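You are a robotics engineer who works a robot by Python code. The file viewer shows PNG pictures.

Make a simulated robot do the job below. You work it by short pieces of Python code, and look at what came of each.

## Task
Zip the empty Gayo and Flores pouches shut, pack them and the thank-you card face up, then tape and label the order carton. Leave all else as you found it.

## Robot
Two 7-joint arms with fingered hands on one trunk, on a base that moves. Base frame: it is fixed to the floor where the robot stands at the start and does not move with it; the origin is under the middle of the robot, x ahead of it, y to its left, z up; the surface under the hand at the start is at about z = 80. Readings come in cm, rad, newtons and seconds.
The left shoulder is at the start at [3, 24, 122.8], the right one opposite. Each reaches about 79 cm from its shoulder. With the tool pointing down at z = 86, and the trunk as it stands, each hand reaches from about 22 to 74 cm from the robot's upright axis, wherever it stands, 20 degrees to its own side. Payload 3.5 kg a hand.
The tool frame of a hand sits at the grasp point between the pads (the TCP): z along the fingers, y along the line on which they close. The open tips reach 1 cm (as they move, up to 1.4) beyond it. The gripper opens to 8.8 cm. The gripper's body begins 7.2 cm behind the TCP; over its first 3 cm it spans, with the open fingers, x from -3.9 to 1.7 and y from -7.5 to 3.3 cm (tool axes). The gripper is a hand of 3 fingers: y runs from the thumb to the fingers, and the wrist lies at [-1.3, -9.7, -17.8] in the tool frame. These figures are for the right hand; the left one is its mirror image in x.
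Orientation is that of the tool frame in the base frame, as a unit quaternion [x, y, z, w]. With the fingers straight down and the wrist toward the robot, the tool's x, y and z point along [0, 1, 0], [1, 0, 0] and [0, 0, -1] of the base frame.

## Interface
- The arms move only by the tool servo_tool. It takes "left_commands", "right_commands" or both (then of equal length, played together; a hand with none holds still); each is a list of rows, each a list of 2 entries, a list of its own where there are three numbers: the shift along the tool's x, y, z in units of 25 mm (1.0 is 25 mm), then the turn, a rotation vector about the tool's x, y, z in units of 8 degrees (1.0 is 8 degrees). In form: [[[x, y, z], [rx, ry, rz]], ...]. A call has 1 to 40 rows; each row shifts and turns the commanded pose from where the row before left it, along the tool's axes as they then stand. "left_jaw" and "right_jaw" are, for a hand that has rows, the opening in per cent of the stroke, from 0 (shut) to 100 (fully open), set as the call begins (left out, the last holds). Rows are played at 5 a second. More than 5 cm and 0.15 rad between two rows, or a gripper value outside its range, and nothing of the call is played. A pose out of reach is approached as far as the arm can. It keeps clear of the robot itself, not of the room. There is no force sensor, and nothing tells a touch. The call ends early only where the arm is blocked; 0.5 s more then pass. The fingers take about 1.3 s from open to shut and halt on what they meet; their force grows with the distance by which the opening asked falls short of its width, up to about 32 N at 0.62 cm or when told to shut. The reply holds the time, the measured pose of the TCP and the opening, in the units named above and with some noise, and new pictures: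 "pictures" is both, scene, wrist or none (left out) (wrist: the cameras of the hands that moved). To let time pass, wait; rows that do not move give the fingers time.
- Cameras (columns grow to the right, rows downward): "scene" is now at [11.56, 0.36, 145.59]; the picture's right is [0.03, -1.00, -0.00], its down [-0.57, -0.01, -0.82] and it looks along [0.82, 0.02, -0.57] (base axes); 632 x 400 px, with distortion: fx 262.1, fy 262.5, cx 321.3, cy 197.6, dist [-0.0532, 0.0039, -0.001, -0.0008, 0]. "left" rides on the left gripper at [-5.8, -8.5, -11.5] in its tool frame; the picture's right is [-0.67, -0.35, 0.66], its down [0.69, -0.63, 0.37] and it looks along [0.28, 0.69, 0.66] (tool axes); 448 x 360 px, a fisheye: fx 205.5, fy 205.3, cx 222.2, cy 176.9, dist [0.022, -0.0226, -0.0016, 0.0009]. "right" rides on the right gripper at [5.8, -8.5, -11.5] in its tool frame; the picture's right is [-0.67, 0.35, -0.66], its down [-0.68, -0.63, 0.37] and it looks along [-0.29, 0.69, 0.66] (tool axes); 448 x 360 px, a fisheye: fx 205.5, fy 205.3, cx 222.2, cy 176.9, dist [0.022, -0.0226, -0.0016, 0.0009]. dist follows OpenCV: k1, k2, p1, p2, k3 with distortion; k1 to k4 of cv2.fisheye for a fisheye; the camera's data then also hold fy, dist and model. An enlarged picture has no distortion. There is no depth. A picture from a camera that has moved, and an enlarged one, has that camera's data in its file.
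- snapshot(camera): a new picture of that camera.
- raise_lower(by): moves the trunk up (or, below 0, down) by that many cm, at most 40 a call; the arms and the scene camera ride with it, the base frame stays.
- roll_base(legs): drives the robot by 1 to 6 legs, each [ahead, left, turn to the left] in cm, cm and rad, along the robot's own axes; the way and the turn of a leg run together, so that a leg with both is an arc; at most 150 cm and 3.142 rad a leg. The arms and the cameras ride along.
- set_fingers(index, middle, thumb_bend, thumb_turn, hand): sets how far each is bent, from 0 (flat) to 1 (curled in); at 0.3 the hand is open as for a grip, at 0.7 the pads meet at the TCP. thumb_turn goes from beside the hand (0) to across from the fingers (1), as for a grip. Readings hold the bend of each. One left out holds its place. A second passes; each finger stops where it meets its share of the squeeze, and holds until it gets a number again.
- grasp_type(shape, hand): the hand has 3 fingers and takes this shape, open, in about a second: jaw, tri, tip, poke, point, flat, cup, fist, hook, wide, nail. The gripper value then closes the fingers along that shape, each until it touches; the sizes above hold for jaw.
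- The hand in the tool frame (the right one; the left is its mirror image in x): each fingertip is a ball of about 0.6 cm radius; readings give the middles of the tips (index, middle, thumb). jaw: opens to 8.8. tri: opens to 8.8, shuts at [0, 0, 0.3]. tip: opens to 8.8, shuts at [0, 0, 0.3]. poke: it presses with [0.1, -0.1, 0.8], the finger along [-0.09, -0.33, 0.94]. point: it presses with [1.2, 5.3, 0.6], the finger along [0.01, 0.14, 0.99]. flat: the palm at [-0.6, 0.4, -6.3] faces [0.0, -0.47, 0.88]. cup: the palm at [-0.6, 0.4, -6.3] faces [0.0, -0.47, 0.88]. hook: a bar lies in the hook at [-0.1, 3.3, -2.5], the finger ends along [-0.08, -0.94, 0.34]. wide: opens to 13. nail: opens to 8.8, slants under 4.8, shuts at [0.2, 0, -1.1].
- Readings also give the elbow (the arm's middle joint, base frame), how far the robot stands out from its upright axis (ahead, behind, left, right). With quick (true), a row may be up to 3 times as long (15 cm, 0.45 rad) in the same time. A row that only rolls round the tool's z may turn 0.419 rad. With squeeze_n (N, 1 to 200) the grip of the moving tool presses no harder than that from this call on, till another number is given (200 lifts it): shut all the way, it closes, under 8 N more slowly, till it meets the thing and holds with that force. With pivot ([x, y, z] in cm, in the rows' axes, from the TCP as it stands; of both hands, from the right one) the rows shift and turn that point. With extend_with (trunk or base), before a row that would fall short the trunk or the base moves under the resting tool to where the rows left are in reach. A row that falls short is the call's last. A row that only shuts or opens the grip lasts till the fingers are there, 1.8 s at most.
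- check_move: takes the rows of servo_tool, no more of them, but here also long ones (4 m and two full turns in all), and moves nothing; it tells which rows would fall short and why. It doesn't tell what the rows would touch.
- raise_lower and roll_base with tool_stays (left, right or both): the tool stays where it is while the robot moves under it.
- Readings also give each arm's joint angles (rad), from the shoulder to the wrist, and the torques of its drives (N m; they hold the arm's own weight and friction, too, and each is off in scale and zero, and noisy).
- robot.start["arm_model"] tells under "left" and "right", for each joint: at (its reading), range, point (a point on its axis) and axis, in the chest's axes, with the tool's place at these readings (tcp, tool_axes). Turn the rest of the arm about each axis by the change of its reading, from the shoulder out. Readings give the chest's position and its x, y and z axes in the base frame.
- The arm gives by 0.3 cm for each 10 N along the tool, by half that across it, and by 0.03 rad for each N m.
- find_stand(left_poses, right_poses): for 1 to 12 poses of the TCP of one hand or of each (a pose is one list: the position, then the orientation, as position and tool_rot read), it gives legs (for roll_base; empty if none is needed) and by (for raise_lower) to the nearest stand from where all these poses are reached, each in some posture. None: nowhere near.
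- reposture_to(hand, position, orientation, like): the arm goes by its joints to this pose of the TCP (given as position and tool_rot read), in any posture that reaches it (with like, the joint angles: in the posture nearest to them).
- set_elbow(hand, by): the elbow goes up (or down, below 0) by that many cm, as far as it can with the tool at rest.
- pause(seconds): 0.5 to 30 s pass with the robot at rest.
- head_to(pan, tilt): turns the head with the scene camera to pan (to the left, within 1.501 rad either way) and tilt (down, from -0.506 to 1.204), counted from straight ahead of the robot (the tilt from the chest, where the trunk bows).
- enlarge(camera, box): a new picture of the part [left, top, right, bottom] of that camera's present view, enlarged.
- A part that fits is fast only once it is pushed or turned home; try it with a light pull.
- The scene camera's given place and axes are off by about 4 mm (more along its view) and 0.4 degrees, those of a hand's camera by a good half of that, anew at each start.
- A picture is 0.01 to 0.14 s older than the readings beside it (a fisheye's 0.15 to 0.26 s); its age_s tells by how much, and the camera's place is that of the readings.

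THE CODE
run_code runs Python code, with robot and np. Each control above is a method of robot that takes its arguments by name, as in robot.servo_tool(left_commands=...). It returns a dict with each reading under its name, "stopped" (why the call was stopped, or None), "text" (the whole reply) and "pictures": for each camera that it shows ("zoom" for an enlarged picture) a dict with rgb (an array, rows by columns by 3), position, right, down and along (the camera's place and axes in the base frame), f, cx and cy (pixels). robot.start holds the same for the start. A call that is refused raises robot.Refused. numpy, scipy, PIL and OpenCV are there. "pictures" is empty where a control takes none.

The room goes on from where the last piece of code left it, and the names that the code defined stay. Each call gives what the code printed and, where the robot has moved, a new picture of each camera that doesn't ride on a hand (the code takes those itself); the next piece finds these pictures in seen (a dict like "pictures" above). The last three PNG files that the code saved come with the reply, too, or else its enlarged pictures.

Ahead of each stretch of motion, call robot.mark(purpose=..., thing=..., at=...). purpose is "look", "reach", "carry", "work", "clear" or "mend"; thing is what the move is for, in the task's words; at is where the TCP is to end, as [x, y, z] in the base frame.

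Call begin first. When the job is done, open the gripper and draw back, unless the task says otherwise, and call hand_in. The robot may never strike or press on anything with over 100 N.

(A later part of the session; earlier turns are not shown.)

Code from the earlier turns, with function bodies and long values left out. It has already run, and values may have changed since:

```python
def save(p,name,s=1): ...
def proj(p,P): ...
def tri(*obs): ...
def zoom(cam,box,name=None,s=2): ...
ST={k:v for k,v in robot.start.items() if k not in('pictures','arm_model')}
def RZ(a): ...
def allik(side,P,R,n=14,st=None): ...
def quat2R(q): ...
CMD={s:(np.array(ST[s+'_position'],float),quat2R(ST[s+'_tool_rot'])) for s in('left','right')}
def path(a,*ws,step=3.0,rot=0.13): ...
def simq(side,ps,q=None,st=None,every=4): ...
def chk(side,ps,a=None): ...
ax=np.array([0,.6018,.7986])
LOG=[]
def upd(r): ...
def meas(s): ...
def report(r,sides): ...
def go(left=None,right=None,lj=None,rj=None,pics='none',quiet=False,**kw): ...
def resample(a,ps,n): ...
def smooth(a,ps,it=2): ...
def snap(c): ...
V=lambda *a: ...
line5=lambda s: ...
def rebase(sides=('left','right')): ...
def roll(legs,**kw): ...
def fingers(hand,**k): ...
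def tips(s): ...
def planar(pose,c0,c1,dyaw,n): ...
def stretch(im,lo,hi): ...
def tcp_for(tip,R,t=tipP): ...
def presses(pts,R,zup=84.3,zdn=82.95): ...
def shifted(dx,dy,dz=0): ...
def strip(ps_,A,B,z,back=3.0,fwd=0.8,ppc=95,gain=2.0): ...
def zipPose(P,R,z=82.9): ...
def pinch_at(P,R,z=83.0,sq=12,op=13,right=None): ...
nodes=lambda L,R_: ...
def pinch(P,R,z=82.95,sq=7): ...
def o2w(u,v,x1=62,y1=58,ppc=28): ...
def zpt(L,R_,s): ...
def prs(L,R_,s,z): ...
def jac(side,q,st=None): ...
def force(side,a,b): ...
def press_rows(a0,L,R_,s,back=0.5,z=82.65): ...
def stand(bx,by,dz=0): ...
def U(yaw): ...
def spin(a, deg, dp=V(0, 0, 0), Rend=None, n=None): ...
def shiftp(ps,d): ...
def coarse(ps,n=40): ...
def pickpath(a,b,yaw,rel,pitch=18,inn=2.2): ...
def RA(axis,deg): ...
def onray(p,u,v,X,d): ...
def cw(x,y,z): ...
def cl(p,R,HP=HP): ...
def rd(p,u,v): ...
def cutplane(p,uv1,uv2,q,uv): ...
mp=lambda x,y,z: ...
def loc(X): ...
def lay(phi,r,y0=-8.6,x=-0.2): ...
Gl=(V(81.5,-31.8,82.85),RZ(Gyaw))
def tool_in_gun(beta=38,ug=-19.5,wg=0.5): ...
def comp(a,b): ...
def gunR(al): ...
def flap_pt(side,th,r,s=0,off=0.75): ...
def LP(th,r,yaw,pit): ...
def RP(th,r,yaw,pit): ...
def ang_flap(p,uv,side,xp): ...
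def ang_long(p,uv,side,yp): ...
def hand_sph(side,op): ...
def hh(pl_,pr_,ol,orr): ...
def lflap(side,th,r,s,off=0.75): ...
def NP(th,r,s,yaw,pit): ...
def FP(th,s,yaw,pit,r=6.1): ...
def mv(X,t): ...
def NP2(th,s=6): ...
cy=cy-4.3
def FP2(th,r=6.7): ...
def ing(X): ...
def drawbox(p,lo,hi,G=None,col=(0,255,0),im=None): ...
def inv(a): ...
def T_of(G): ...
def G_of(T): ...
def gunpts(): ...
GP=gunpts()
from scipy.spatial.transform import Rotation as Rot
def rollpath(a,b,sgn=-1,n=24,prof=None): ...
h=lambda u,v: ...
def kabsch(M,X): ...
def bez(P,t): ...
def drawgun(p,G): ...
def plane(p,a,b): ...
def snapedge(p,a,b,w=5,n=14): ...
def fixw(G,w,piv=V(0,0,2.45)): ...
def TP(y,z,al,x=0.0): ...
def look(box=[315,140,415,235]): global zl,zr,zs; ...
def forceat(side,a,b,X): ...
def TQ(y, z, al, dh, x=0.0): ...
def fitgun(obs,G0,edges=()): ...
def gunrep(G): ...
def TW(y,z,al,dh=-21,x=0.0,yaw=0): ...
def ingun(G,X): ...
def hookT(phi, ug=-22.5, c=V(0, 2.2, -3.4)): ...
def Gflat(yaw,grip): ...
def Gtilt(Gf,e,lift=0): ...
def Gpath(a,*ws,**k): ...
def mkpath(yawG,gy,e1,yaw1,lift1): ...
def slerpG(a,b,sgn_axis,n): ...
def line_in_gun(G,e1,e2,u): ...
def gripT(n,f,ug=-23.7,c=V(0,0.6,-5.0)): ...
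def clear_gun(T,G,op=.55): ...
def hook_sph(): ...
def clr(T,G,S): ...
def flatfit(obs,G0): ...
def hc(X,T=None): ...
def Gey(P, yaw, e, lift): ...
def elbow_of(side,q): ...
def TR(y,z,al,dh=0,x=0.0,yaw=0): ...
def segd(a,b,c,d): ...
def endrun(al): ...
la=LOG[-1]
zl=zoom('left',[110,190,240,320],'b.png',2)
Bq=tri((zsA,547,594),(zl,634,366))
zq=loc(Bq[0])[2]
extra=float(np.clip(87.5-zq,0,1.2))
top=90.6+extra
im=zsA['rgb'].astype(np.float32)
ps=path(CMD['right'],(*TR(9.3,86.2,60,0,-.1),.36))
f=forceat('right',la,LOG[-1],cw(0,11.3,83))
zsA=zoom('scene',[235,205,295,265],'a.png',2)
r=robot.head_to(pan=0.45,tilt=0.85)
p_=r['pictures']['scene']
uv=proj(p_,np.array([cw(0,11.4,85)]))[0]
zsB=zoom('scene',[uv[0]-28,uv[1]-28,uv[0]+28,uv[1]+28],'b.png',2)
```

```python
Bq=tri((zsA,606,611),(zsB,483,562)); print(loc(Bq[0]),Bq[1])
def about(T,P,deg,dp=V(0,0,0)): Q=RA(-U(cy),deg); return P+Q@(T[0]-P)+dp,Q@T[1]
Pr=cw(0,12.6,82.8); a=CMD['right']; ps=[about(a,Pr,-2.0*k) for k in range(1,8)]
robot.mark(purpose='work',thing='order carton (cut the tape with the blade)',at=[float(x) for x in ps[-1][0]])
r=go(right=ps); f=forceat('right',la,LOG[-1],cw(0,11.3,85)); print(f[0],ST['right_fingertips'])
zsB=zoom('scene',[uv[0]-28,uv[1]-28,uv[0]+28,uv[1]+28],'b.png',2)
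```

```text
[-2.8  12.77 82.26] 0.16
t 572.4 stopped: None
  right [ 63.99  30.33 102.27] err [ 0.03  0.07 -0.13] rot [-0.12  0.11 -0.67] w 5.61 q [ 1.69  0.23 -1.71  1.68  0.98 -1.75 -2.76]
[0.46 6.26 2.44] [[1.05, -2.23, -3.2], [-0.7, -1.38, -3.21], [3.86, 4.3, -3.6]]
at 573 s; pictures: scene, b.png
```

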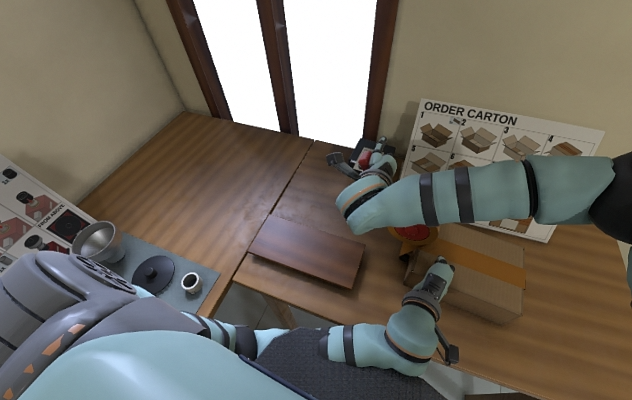

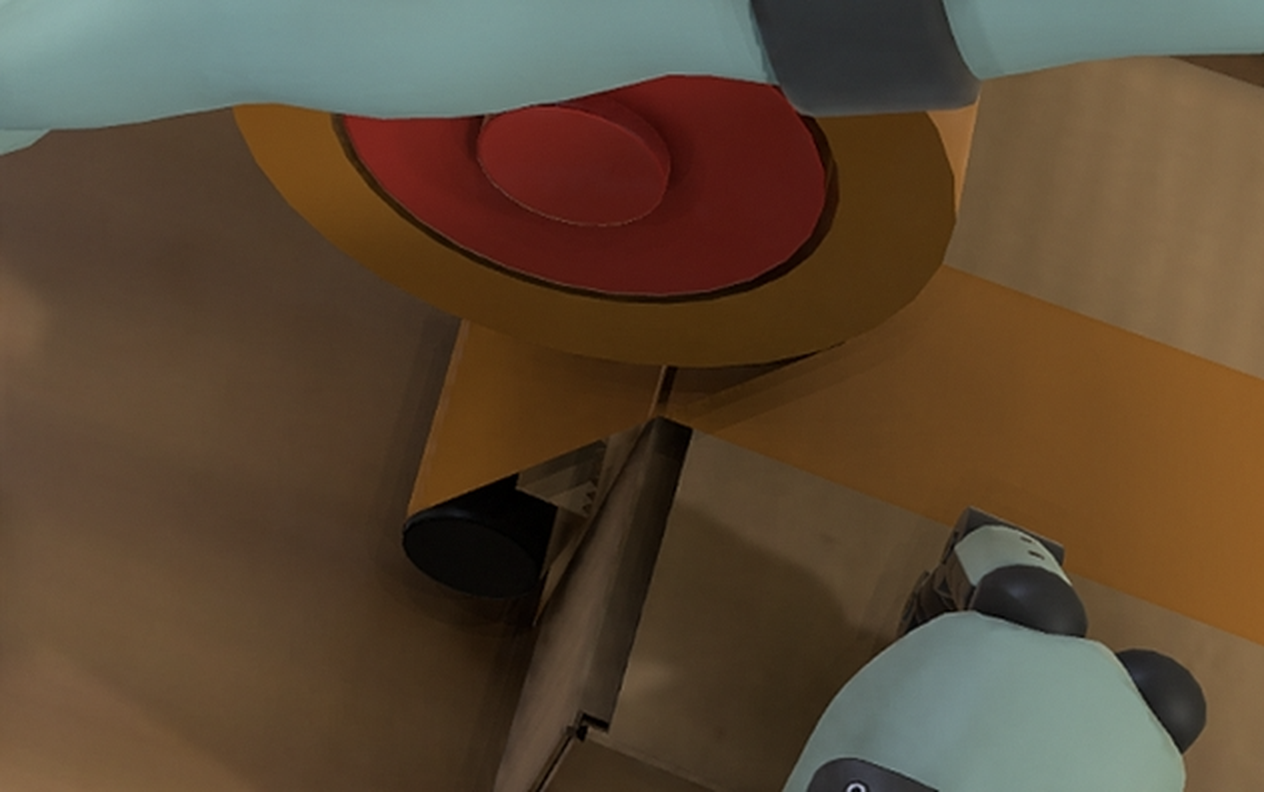

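```python
a=CMD['right']; ps=[about(a,Pr,-1.0*k,V(0,0.8*k,0.1*k)) for k in range(1,7)]
robot.mark(purpose='clear',thing='order carton (tape gun off the wall)',at=[float(x) for x in ps[-1][0]])
r=go(right=ps); print(ST['right_fingertips'])
zsB=zoom('scene',[uv[0]-36,uv[1]-32,uv[0]+26,uv[1]+26],'b.png',2); zl=zoom('left',[110,190,240,320],'a.png',2)
```

```text
t 574.2 stopped: None
  right [ 64.1   32.89 104.29] err [ 0.13 -0.04 -0.15] rot [-0.47 -0.17 -0.34] w 5.54 q [ 1.7   0.2  -1.67  1.64  0.95 -1.72 -2.73]
[[1.05, -2.23, -3.2], [-0.77, -1.27, -3.5], [3.91, 4.06, -3.46]]
at 575 s; pictures: scene, b.png, a.png
```

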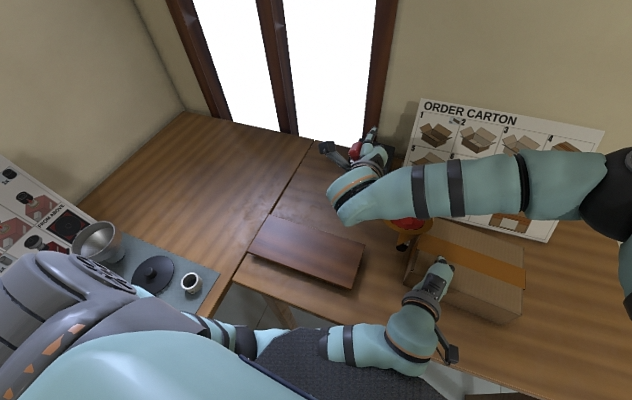

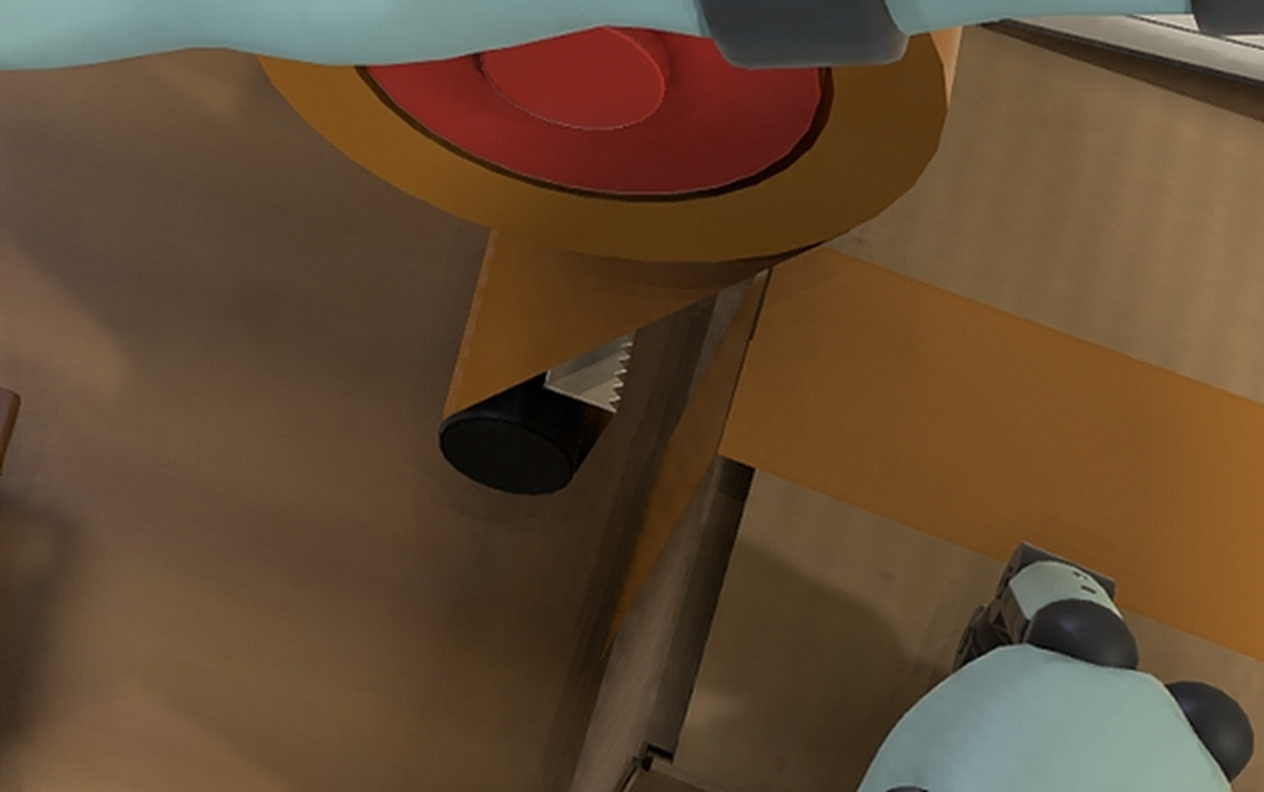

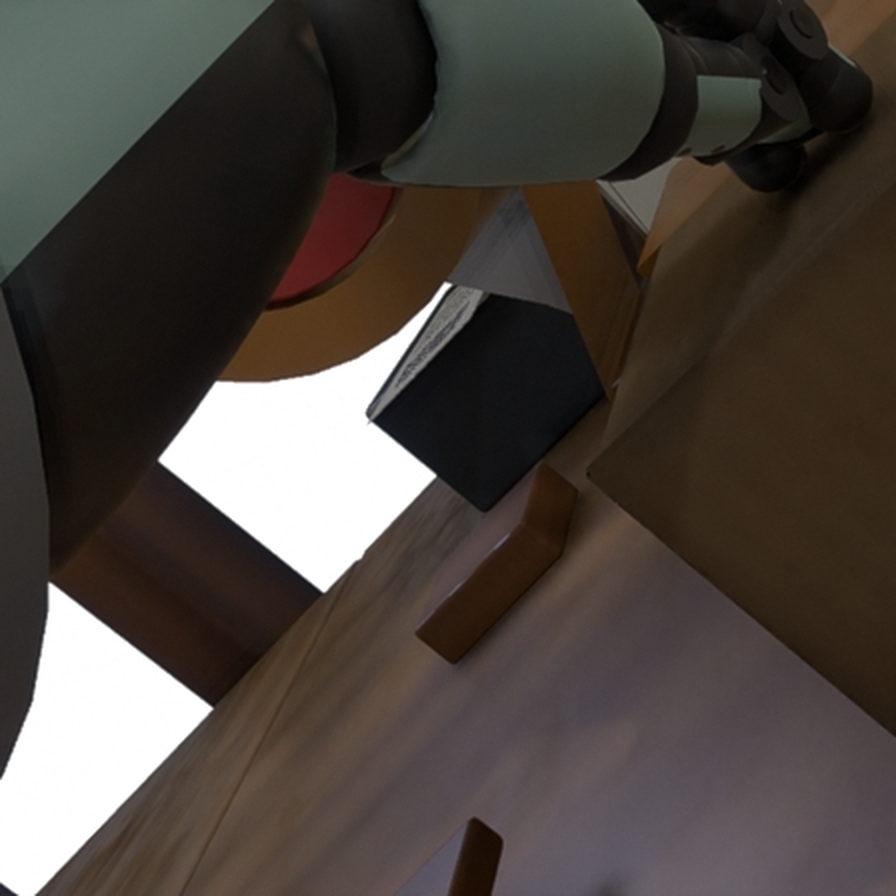

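```python
ps_=snap('scene'); pr_=snap('right'); pl_=snap('left')
G=G_of(meas('right')); gunrep(G)
save(drawgun(ps_,G),'s.png',2); save(pr_,'r.png',2); save(pl_,'l.png',2)
print(GP)
print({k:v for k,v in ST.items() if k not in('text','pictures')})
```

```text
roller [ 0.01 12.96 85.45] alpha 40.5 w yaw -0.3 pitch -0.2 TCP in gun [-25.39  -0.75  -4.18] tool z in gun [ 0.06 -0.87 -0.5 ]
[[ -5.3    6.06  -2.7 ]
 [  1.2    0.    -2.7 ]
 [ -5.63   7.92  -2.7 ]
 [  1.13   0.41  -2.7 ]
 [ -6.58   9.56  -2.7 ]
 [  0.92   0.77  -2.7 ]
 [ -8.02  10.78  -2.7 ]
 [  0.6    1.04  -2.7 ]
 [ -9.8   11.43  -2.7 ]
 [  0.21   1.18  -2.7 ]
 [-11.7   11.43  -2.7 ]
 [ -0.21   1.18  -2.7 ]
 [-13.47  10.78  -2.7 ]
 [ -0.6    1.04  -2.7 ]
 [-14.92   9.56  -2.7 ]
 [ -0.92   0.77  -2.7 ]
 [-15.87   7.92  -2.7 ]
 [ -1.13   0.41  -2.7 ]
 [-16.2    6.06  -2.7 ]
 [ -1.2    0.    -2.7 ]
 [-15.87   4.2   -2.7 ]
 [ -1.13  -0.41  -2.7 ]
 [-14.92   2.56  -2.7 ]
 [ -0.92  -0.77  -2.7 ]
 [-13.48   1.34  -2.7 ]
 [ -0.6   -1.04  -2.7 ]
 [-11.7    0.69  -2.7 ]
 [ -0.21  -1.18  -2.7 ]
 [ -9.8    0.69  -2.7 ]
 [  0.21  -1.18  -2.7 ]
 [ -8.02   1.34  -2.7 ]
 [  0.6   -1.04  -2.7 ]
 [ -6.58   2.56  -2.7 ]
 [  0.92  -0.77  -2.7 ]
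 [ -5.63   4.2   -2.7 ]
 [  1.13  -0.41  -2.7 ]
 [ -1.28   2.65  -2.7 ]
 [ -5.3    6.06   2.6 ]
 [  1.2    0.     2.6 ]
 [ -5.63   7.92   2.6 ]
 [  1.13   0.41   2.6 ]
 [ -6.58   9.56   2.6 ]
 [  0.92   0.77   2.6 ]
 [ -8.02  10.78   2.6 ]
 [  0.6    1.04   2.6 ]
 [ -9.8   11.43   2.6 ]
 [  0.21   1.18   2.6 ]
 [-11.7   11.43   2.6 ]
 [ -0.21   1.18   2.6 ]
 [-13.47  10.78   2.6 ]
 [ -0.6    1.04   2.6 ]
 [-14.92   9.56   2.6 ]
 [ -0.92   0.77   2.6 ]
 [-15.87   7.92   2.6 ]
 [ -1.13   0.41   2.6 ]
 [-16.2    6.06   2.6 ]
 [ -1.2    0.     2.6 ]
 [-15.87   4.2    2.6 ]
 [ -1.13  -0.41   2.6 ]
 [-14.92   2.56   2.6 ]
 [ -0.92  -0.77   2.6 ]
 [-13.48   1.34   2.6 ]
 [ -0.6   -1.04   2.6 ]
 [-11.7    0.69   2.6 ]
 [ -0.21  -1.18   2.6 ]
 [ -9.8    0.69   2.6 ]
 [  0.21  -1.18   2.6 ]
 [ -8.02   1.34   2.6 ]
 [  0.6   -1.04   2.6 ]
 [ -6.58   2.56   2.6 ]
 [  0.92  -0.77   2.6 ]
 [ -5.63   4.2    2.6 ]
 [  1.13  -0.41   2.6 ]
 [ -1.28   2.65   2.6 ]
 [-30.4    2.9   -0.6 ]
 [-30.4    2.9    2.3 ]
 [-30.4    4.9   -0.6 ]
 [-30.4    4.9    2.3 ]
 [-17.9    8.    -2.8 ]
 [-17.9    0.    -2.8 ]]
{'stopped': None, 'time_s': 574.2, 'left_position': [53.61, 8.83, 89.36], 'left_tool_rot': [0.713, 0.621, 0.214, 0.247], 'left_width': 0.01, 'left_shape': 'jaw', 'left_bend': [0.71, 0.71, 0.7, 1.0], 'left_fingertips': [[-0.59, 0.05, 0.29], [0.92, 0.16, 0.34], [0.14, 0.61, 0.05]], 'left_joint angles': [0.166, -0.026, -1.03, 1.752, -0.693, -1.264, 1.471], 'left_joint torques': [0.69, -1.32, 1.28, 1.17, 0.74, -0.37, -0.06], 'left_elbow': [22.02, 37.73, 92.94], 'right_position': [64.1, 32.89, 104.29], 'right_tool_rot': [0.788, 0.425, 0.411, -0.172], 'right_width': 5.54, 'right_shape': 'fingers', 'right_bend': [0.91, 0.91, 0.77, 0.12], 'right_fingertips': [[1.05, -2.23, -3.2], [-0.77, -1.27,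 -3.5], [3.91, 4.06, -3.46]], 'right_joint angles': [1.7, 0.204, -1.669, 1.644, 0.955, -1.716, -2.73], 'right_joint torques': [14.37, 5.37, 6.13, -0.5, -1.07, -0.95, -0.23], 'right_elbow': [49.08, 0.63, 124.51], 'trunk travel left (down, up)': [-30.4, 15.0], 'robot x, y, heading': [14.8, 16.99, -0.002], 'stands out': [53.0, 26.2, 30.2, 30.6], 'chest position': [13.55, 17.19, 122.81], 'chest axes': [[0.998, 0.001, -0.0629], [-0.001, 1.0, -0.0002], [0.0629, 0.0003, 0.998]], 'head pan, tilt': [0.45, 0.848], "left joints allow a turn about the tool's z of": [2.618, -0.175], "right joints allow a turn about the tool's z of": [4.712, -1.92], 'right hand out of reach, approached as far as the arm can': 'row 1', 'stopped in row 11 (right hand)': 'the arm was blocked; the commanded pose is now the measured one'}
at 577 s; pictures: s.png, r.png, l.png
```

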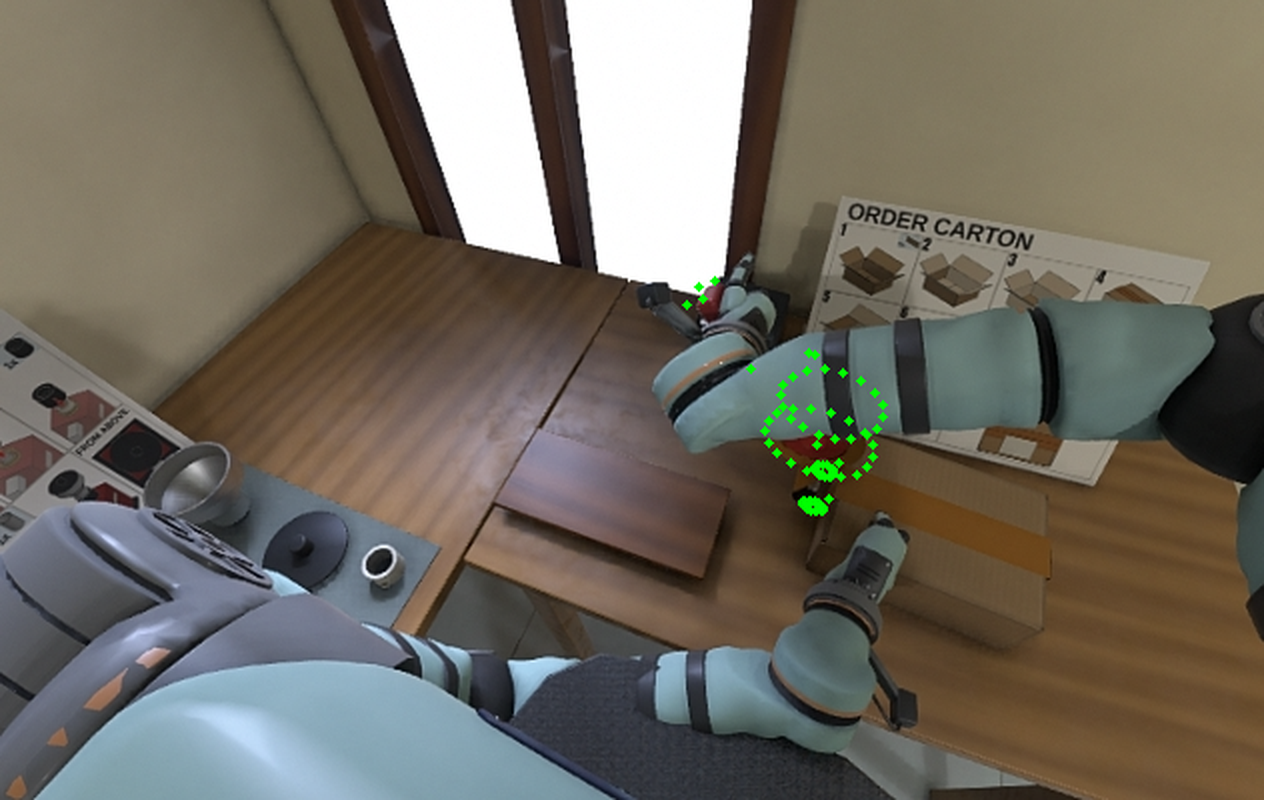

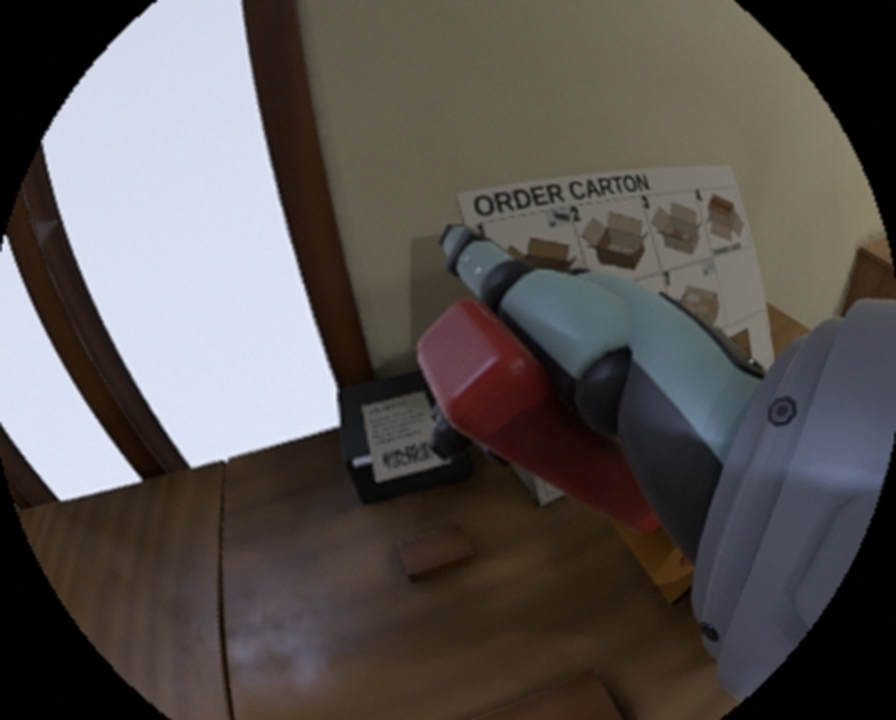

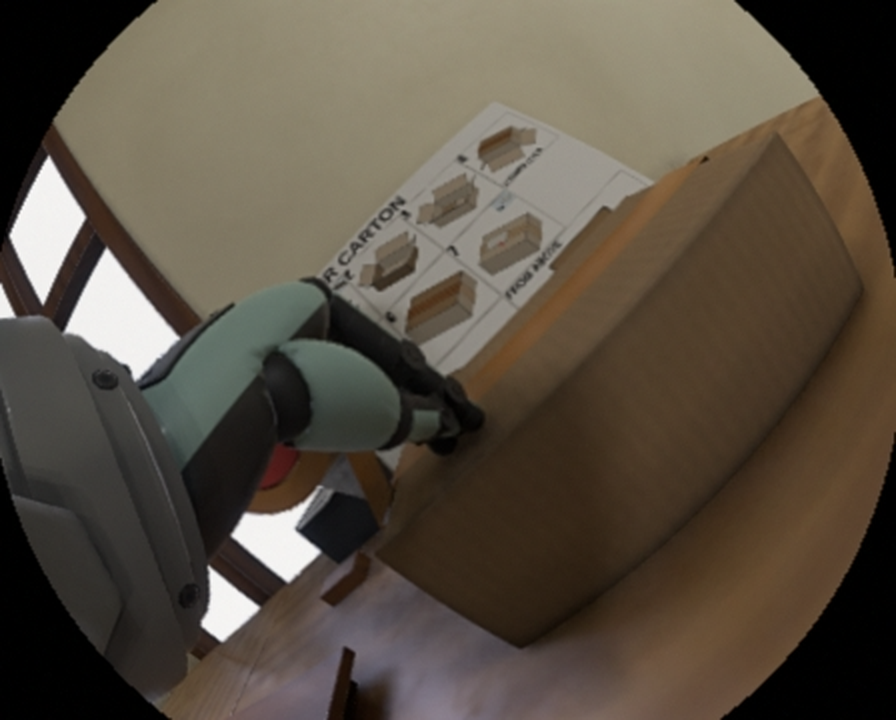

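```python
am=robot.start['arm_model']['right']
print([ (j['range']) for j in am['joints']] if 'joints' in am else am)
print(ax)
tipH=Gl[0]+Gl[1]@V(1,0,-2.85); print(tipH)
for yaw,e in [(9.5,0),(9.5,10),(9.5,25),(9.5,40),(20,10),(20,30),(30,40),(45,45),(60,50)]:
    T=T_of(Gey(tipH,yaw,e,0)); 
    s=allik('right',*T)
    print(yaw,e,T[0],len(s)); 
    for q in s[:4]: print('   ',q)
```

```text
{'at': [0.46461, -0.12758, -0.16441, 2.045, 0.59202, -2.27748, 1.02049], 'range': [[-1.15192, 2.96706], [-0.40143, 2.56563], [-2.56563, 2.56563], [0.03491, 2.51327], [-2.86234, 2.86234], [-2.86234, 2.86234], [-3.00197, 3.00197]], 'point': [[3.8, -17.41, 0.1], [4.69, -24.08, 0.29], [8.39, -22.67, -7.83], [19.47, -18.53, -25.51], [26.86, -16.04, -19.93], [37.94, -12.4, -4.37], [41.52, -12.4, -8.55]], 'axis': [[-0.0004, -0.9556, 0.2947], [-0.8933, -0.1321, -0.4297], [0.4092, 0.1565, -0.8989], [0.3297, -0.944, -0.0143], [0.5701, 0.187, 0.8], [0.8857, -0.4534, 0.1001], [0.6505, 0.0, -0.7595]], 'slides': [False, False, False, False, False, False, False], 'tcp': [48.72, -11.13, -21.52], 'tool_axes': [[0.0006, 1.0, 0.0005], [0.9981, -0.0006, 0.0625], [0.0625, 0.0005, -0.998]]}
[0.  0.6 0.8]
[ 82.49 -31.63  80.  ]
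9.5 0 [ 56.58 -36.73  78.67] 13
    [ 0.72 -0.15  1.37  1.47 -0.18 -1.26 -2.29]
    [ 0.17  0.78 -0.19  1.44  0.78 -1.41 -0.95]
    [ 0.2   0.87 -0.31  1.44  0.83 -1.36 -0.87]
    [ 0.3   1.05 -0.62  1.45  0.92 -1.24 -0.71]
9.5 10 [ 56.75 -36.7   83.27] 12
    [ 1.06 -0.15  1.7   1.5  -0.6  -1.23 -2.45]
    [ 0.26  0.73 -0.08  1.47  0.91 -1.82 -0.96]
    [ 0.3   0.91 -0.31  1.47  1.05 -1.71 -0.83]
    [ 0.35  1.02 -0.49  1.48  1.12 -1.62 -0.76]
9.5 25 [ 58.47 -36.41  89.95] 12
    [ 1.39 -0.04  1.96  1.37 -1.27 -1.17 -2.36]
    [ 0.49  0.65  0.    1.35  1.09 -2.39 -0.86]
    [ 0.54  0.92 -0.38  1.35  1.37 -2.21 -0.71]
    [ 0.55  0.93 -0.4   1.35  1.39 -2.19 -0.71]
9.5 40 [ 61.83 -35.85  95.94] 12
    [ 1.41  0.08  1.84  1.02 -1.48 -1.55 -1.99]
    [ 0.81  0.46  0.24  1.01  0.81 -2.72 -0.97]
    [ 0.8   0.58  0.03  1.    1.15 -2.8  -0.76]
    [ 0.86  0.84 -0.5   1.01  1.62 -2.62 -0.62]
20 10 [ 58.1  -41.3   83.27] 12
    [ 1.01 -0.    1.67  1.38 -0.46 -1.27 -2.67]
    [ 0.26  0.79 -0.03  1.36  0.91 -1.61 -1.32]
    [ 0.29  0.98 -0.3   1.36  1.06 -1.48 -1.19]
    [ 0.34  1.08 -0.46  1.36  1.12 -1.39 -1.13]
20 30 [ 60.64 -40.38  92.04] 12
    [ 1.37  0.07  1.92  1.25 -1.31 -1.19 -2.52]
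    [ 0.56  0.74 -0.03  1.22  1.04 -2.28 -1.18]
    [ 0.6   0.92 -0.33  1.23  1.28 -2.16 -1.06]
    [ 0.6   0.92 -0.33  1.23  1.28 -2.16 -1.06]
30 40 [ 64.61 -42.82  95.94] 11
    [ 1.34  0.18  1.78  0.99 -1.4  -1.3  -2.5 ]
    [ 0.76  0.77 -0.14  0.97  0.94 -2.22 -1.48]
    [ 0.77  0.83 -0.26  0.97  1.05 -2.2  -1.43]
    [ 0.79  0.86 -0.34  0.98  1.12 -2.18 -1.4 ]
45 45 [ 69.15 -46.02  97.72] 10
    [ 0.9   0.8  -0.26  0.74  0.77 -1.88 -1.94]
    [ 0.92  0.86 -0.44  0.74  0.92 -1.86 -1.88]
    [ 1.05  0.39  0.97  0.75  1.62  1.61 -0.3 ]
    [ 1.14  0.34  1.24  0.75  1.42  1.48 -0.3 ]
60 50 [ 74.14 -47.58  99.36] 8
    [ 1.09  0.76 -0.33  0.4   0.56 -1.48 -2.38]
    [ 1.1   0.8  -0.53  0.4   0.73 -1.47 -2.34]
    [ 1.18  0.52  1.06  0.41  1.58  1.31 -0.29]
    [ 1.15  0.54  0.92  0.41  1.71  1.35 -0.29]
at 577 s; pictures: none, as the robot has not moved
```

```python
G0=G_of(CMD['right'])
def gpath(G0,Gs,step=2.6,rot=0.12):
    out=[];a=G0
    for b in Gs:
        d=max(np.linalg.norm(T_of(b)[0]-T_of(a)[0]),1e-6); an=np.linalg.norm(Rot.from_matrix(b[1]@a[1].T).as_rotvec())
        n=int(np.ceil(max(d/step,an/rot)))
        # interpolate about the grip point
        c=V(-25,3.9,0); ca=a[0]+a[1]@c; cb=b[0]+b[1]@c; rv=Rot.from_matrix(b[1]@a[1].T).as_rotvec()
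        for k in range(1,n+1):
            R=Rot.from_rotvec(rv*k/n).as_matrix()@a[1]; out.append((ca+(cb-ca)*k/n-R@c,R))
        a=b
    return out
A1=[(G0[0]+V(0,0.5,2.0),G0[1]),(cw(0,15.0,91.5),RZ(0)@gunR(28)),(cw(0,12,95),gunR(15))]
GA=gpath(G0,A1,step=1.6)
A2=[(cw(-1,0,95),RZ(-15)@gunR(5)),Gey(V(60,-14,0),130,88,14),Gey(V(65,-24,0),85,75,12),Gey(V(74,-29,0),45,55,8),Gey(V(81,-31.3,0),18,40,4)]
GB=gpath(A1[-1],A2)
PA=smooth(CMD['right'],[T_of(g) for g in GA],1); PB=smooth(PA[-1],[T_of(g) for g in GB],2)
print(len(PA),len(PB))
q=simq('right',PA,every=2); print(); q=simq('right',PB,q,every=3)
for i,T in enumerate(PA+PB):
    G=G_of(T); X=G[0]+GP@G[1].T
    if i%3==0: print(i,'gun low',X[:,2].min().round(1),'xmax',X[:,0].max().round(1),'y',X[:,1].min().round(1),X[:,1].max().round(1),'hh',hh(CMD['left'],T,0,0.3))
chk('right',PA)
```

```text
14 34
0 [ 63.97  33.18 105.44] [ 1.72  0.21 -1.65  1.64  0.97 -1.7  -2.75] 0.0
2 [ 63.99  32.85 107.85] [ 1.74  0.25 -1.61  1.69  0.98 -1.7  -2.74] 0.0
4 [ 64.02  31.68 110.7 ] [ 1.75  0.34 -1.57  1.78  0.97 -1.69 -2.7 ] 0.0
6 [ 64.06  30.34 113.41] [ 1.75  0.42 -1.53  1.85  0.96 -1.68 -2.67] 0.0
8 [ 64.07  28.14 115.21] [ 1.74  0.51 -1.51  1.94  0.93 -1.65 -2.64] 0.0
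10 [ 64.08  25.77 116.85] [ 1.73  0.61 -1.48  2.03  0.9  -1.62 -2.62] 0.0
12 [ 64.08  23.39 118.5 ] [ 1.71  0.71 -1.46  2.1   0.87 -1.57 -2.6 ] 0.0
13 [ 64.09  22.2  119.33] [ 1.7   0.77 -1.44  2.13  0.86 -1.55 -2.6 ] 0.0

0 [ 64.06  19.72 119.47] [ 1.68  0.83 -1.44  2.19  0.85 -1.57 -2.56] 0.0
3 [ 63.94  12.23 119.86] [ 1.61  1.04 -1.43  2.33  0.8  -1.6  -2.46] 0.0
6 [ 63.76   4.71 120.19] [ 1.54  1.25 -1.41  2.44  0.75 -1.59 -2.38] 0.0
9 [ 63.36  -2.72 120.3 ] [ 1.49  1.39 -1.41  2.5   0.82 -1.73 -2.23] 0.0
12 [ 62.65 -10.22 120.33] [ 1.21  1.49 -1.12  2.51  0.92 -1.91 -2.17] 0.04
15 [ 62.7  -17.74 119.89] [ 1.18  1.57 -1.12  2.45  1.05 -2.04 -1.99] 0.0
18 [ 64.13 -25.11 118.6 ] [ 1.19  1.53 -1.13  2.23  1.29 -2.23 -1.79] 0.0
21 [ 64.86 -31.82 116.91] [ 1.22  1.47 -1.16  1.97  1.51 -2.36 -1.6 ] 0.0
24 [ 64.27 -36.27 113.7 ] [ 1.22  1.41 -1.19  1.74  1.66 -2.39 -1.4 ] 0.0
27 [ 63.36 -39.8  110.05] [ 1.21  1.34 -1.2   1.49  1.77 -2.35 -1.26] 0.0
30 [ 62.27 -40.12 105.33] [ 1.18  1.27 -1.21  1.32  1.86 -2.28 -1.06] 0.0
33 [ 61.19 -38.52  99.94] [ 1.13  1.19 -1.21  1.21  1.9  -2.16 -0.84] 0.0
0 gun low 85.3 xmax 62.6 y 13.2 33.6 hh (15.2, (13, 13))
3 gun low 87.8 xmax 62.7 y 12.8 32.2 hh (16.8, (13, 13))
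6 gun low 90.2 xmax 62.7 y 12.0 29.5 hh (18.3, (13, 13))
9 gun low 91.6 xmax 62.7 y 9.7 25.5 hh (18.8, (13, 13))
12 gun low 93.2 xmax 62.7 y 7.2 21.3 hh (19.7, (13, 13))
15 gun low 93.7 xmax 62.5 y 2.2 15.2 hh (19.9, (13, 13))
18 gun low 93.7 xmax 62.2 y -4.0 8.2 hh (20.6, (13, 13))
21 gun low 93.8 xmax 61.9 y -9.8 3.1 hh (21.9, (13, 13))
24 gun low 93.8 xmax 61.4 y -15.1 -1.9 hh (23.0, (13, 13))
27 gun low 93.8 xmax 61.0 y -20.0 -7.2 hh (24.7, (13, 13))
30 gun low 93.2 xmax 62.2 y -23.2 -11.6 hh (26.9, (13, 13))
33 gun low 92.3 xmax 64.5 y -25.9 -15.7 hh (29.3, (6, 13))
36 gun low 91.1 xmax 68.2 y -31.0 -19.0 hh (31.9, (5, 13))
39 gun low 89.4 xmax 73.1 y -34.9 -20.1 hh (34.2, (5, 13))
42 gun low 87.7 xmax 77.8 y -37.8 -21.4 hh (37.1, (5, 13))
45 gun low 85.4 xmax 82.3 y -36.8 -21.5 hh (36.6, (5, 13))
every row is in reach
right fingertips at the last pose, as now bent (base frame): [[61.0, 20.9, 121.5], [61.1, 20.0, 119.8], [66.9, 17.6, 123.3]]
at 579 s; pictures: scene
```

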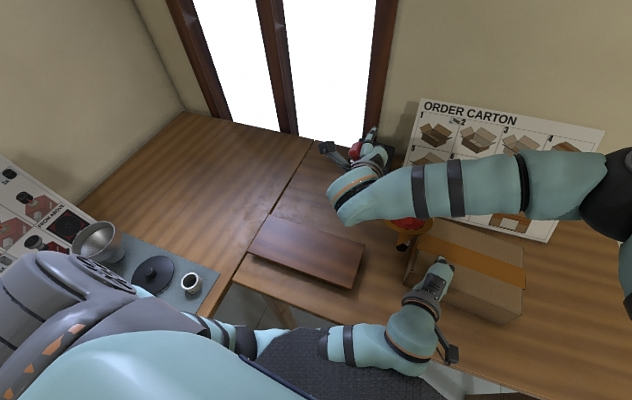

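```python
robot.mark(purpose='carry',thing='tape gun',at=[float(x) for x in T_of(Gl)[0]])
r=go(right=PA)
ps_=snap('scene'); pl_=snap('left')
G=G_of(meas('right')); gunrep(G)
save(drawgun(ps_,G),'s.png',2); save(pl_,'l.png',2); z=zoom('scene',[340,170,560,330],'z.png',1)
```

```text
t 582.4 stopped: None
  right [ 64.24  22.04 119.3 ] err [ 0.15 -0.16 -0.03] rot [-0.53 -0.02 -0.23] w 5.51 q [ 1.72  0.77 -1.46  2.14  0.87 -1.55 -2.58]
roller [ 0.13 11.64 95.04] alpha 15.5 w yaw -0.2 pitch -0.0 TCP in gun [-25.39  -0.75  -4.18] tool z in gun [ 0.06 -0.87 -0.5 ]
at 583 s; pictures: scene, s.png, l.png, z.png
```

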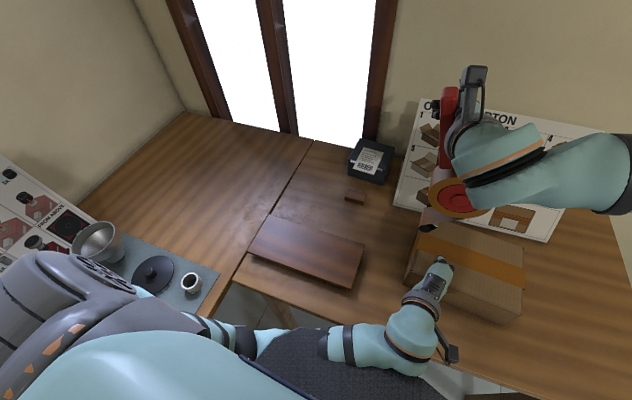

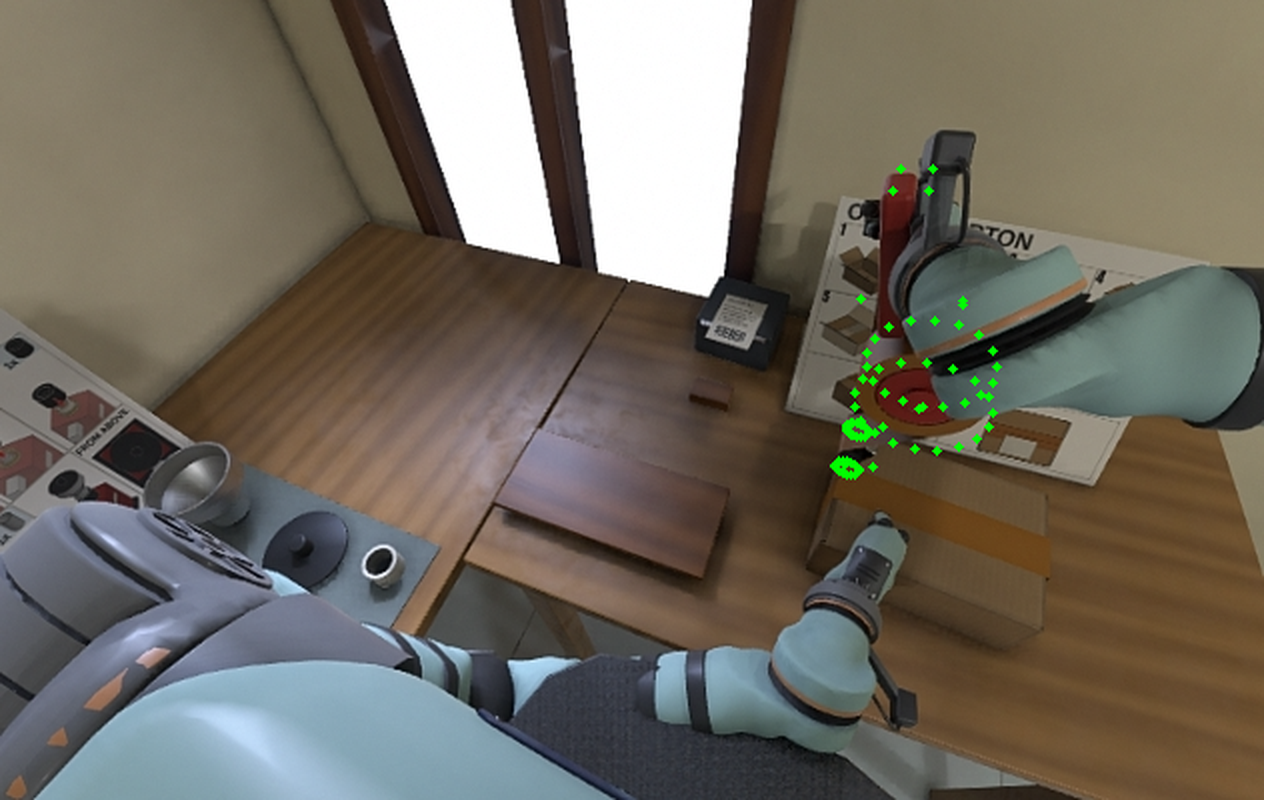

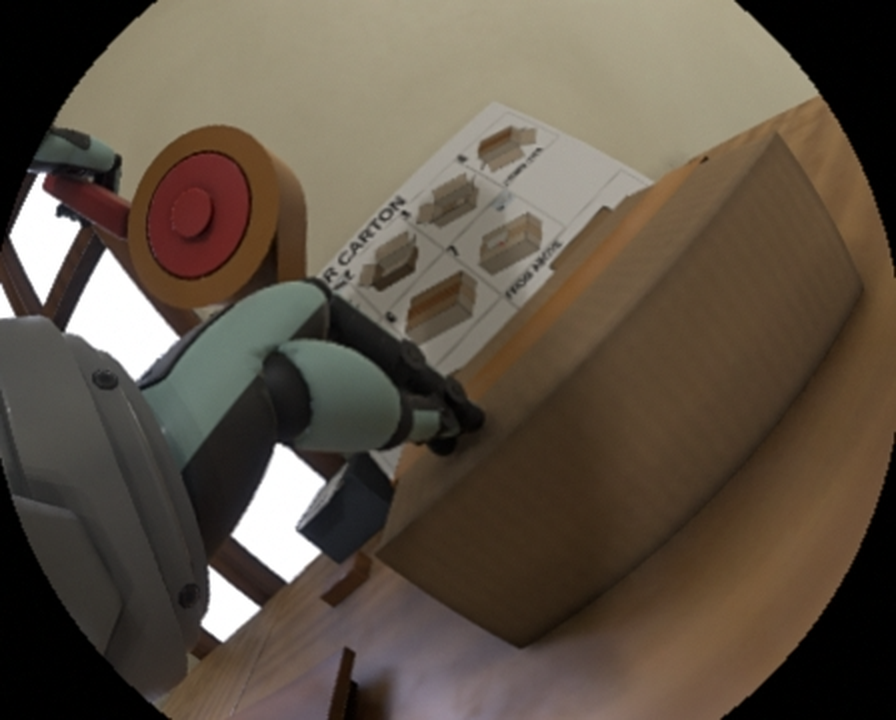

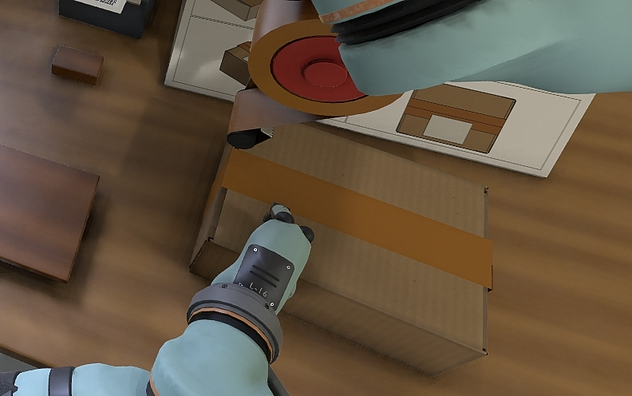

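```python
zL=zoom('scene',[330,128,410,192],'z1.png',2)
zP=zoom('scene',[470,195,560,250],'z2.png',2)
zC=zoom('scene',[395,215,535,330],'z3.png',2)
print(zL['rgb'].shape,zP['rgb'].shape,zC['rgb'].shape)
```

```text
(792, 1264, 3) (792, 1264, 3) (792, 1264, 3)
at 586 s; pictures: z1.png, z2.png, z3.png
```

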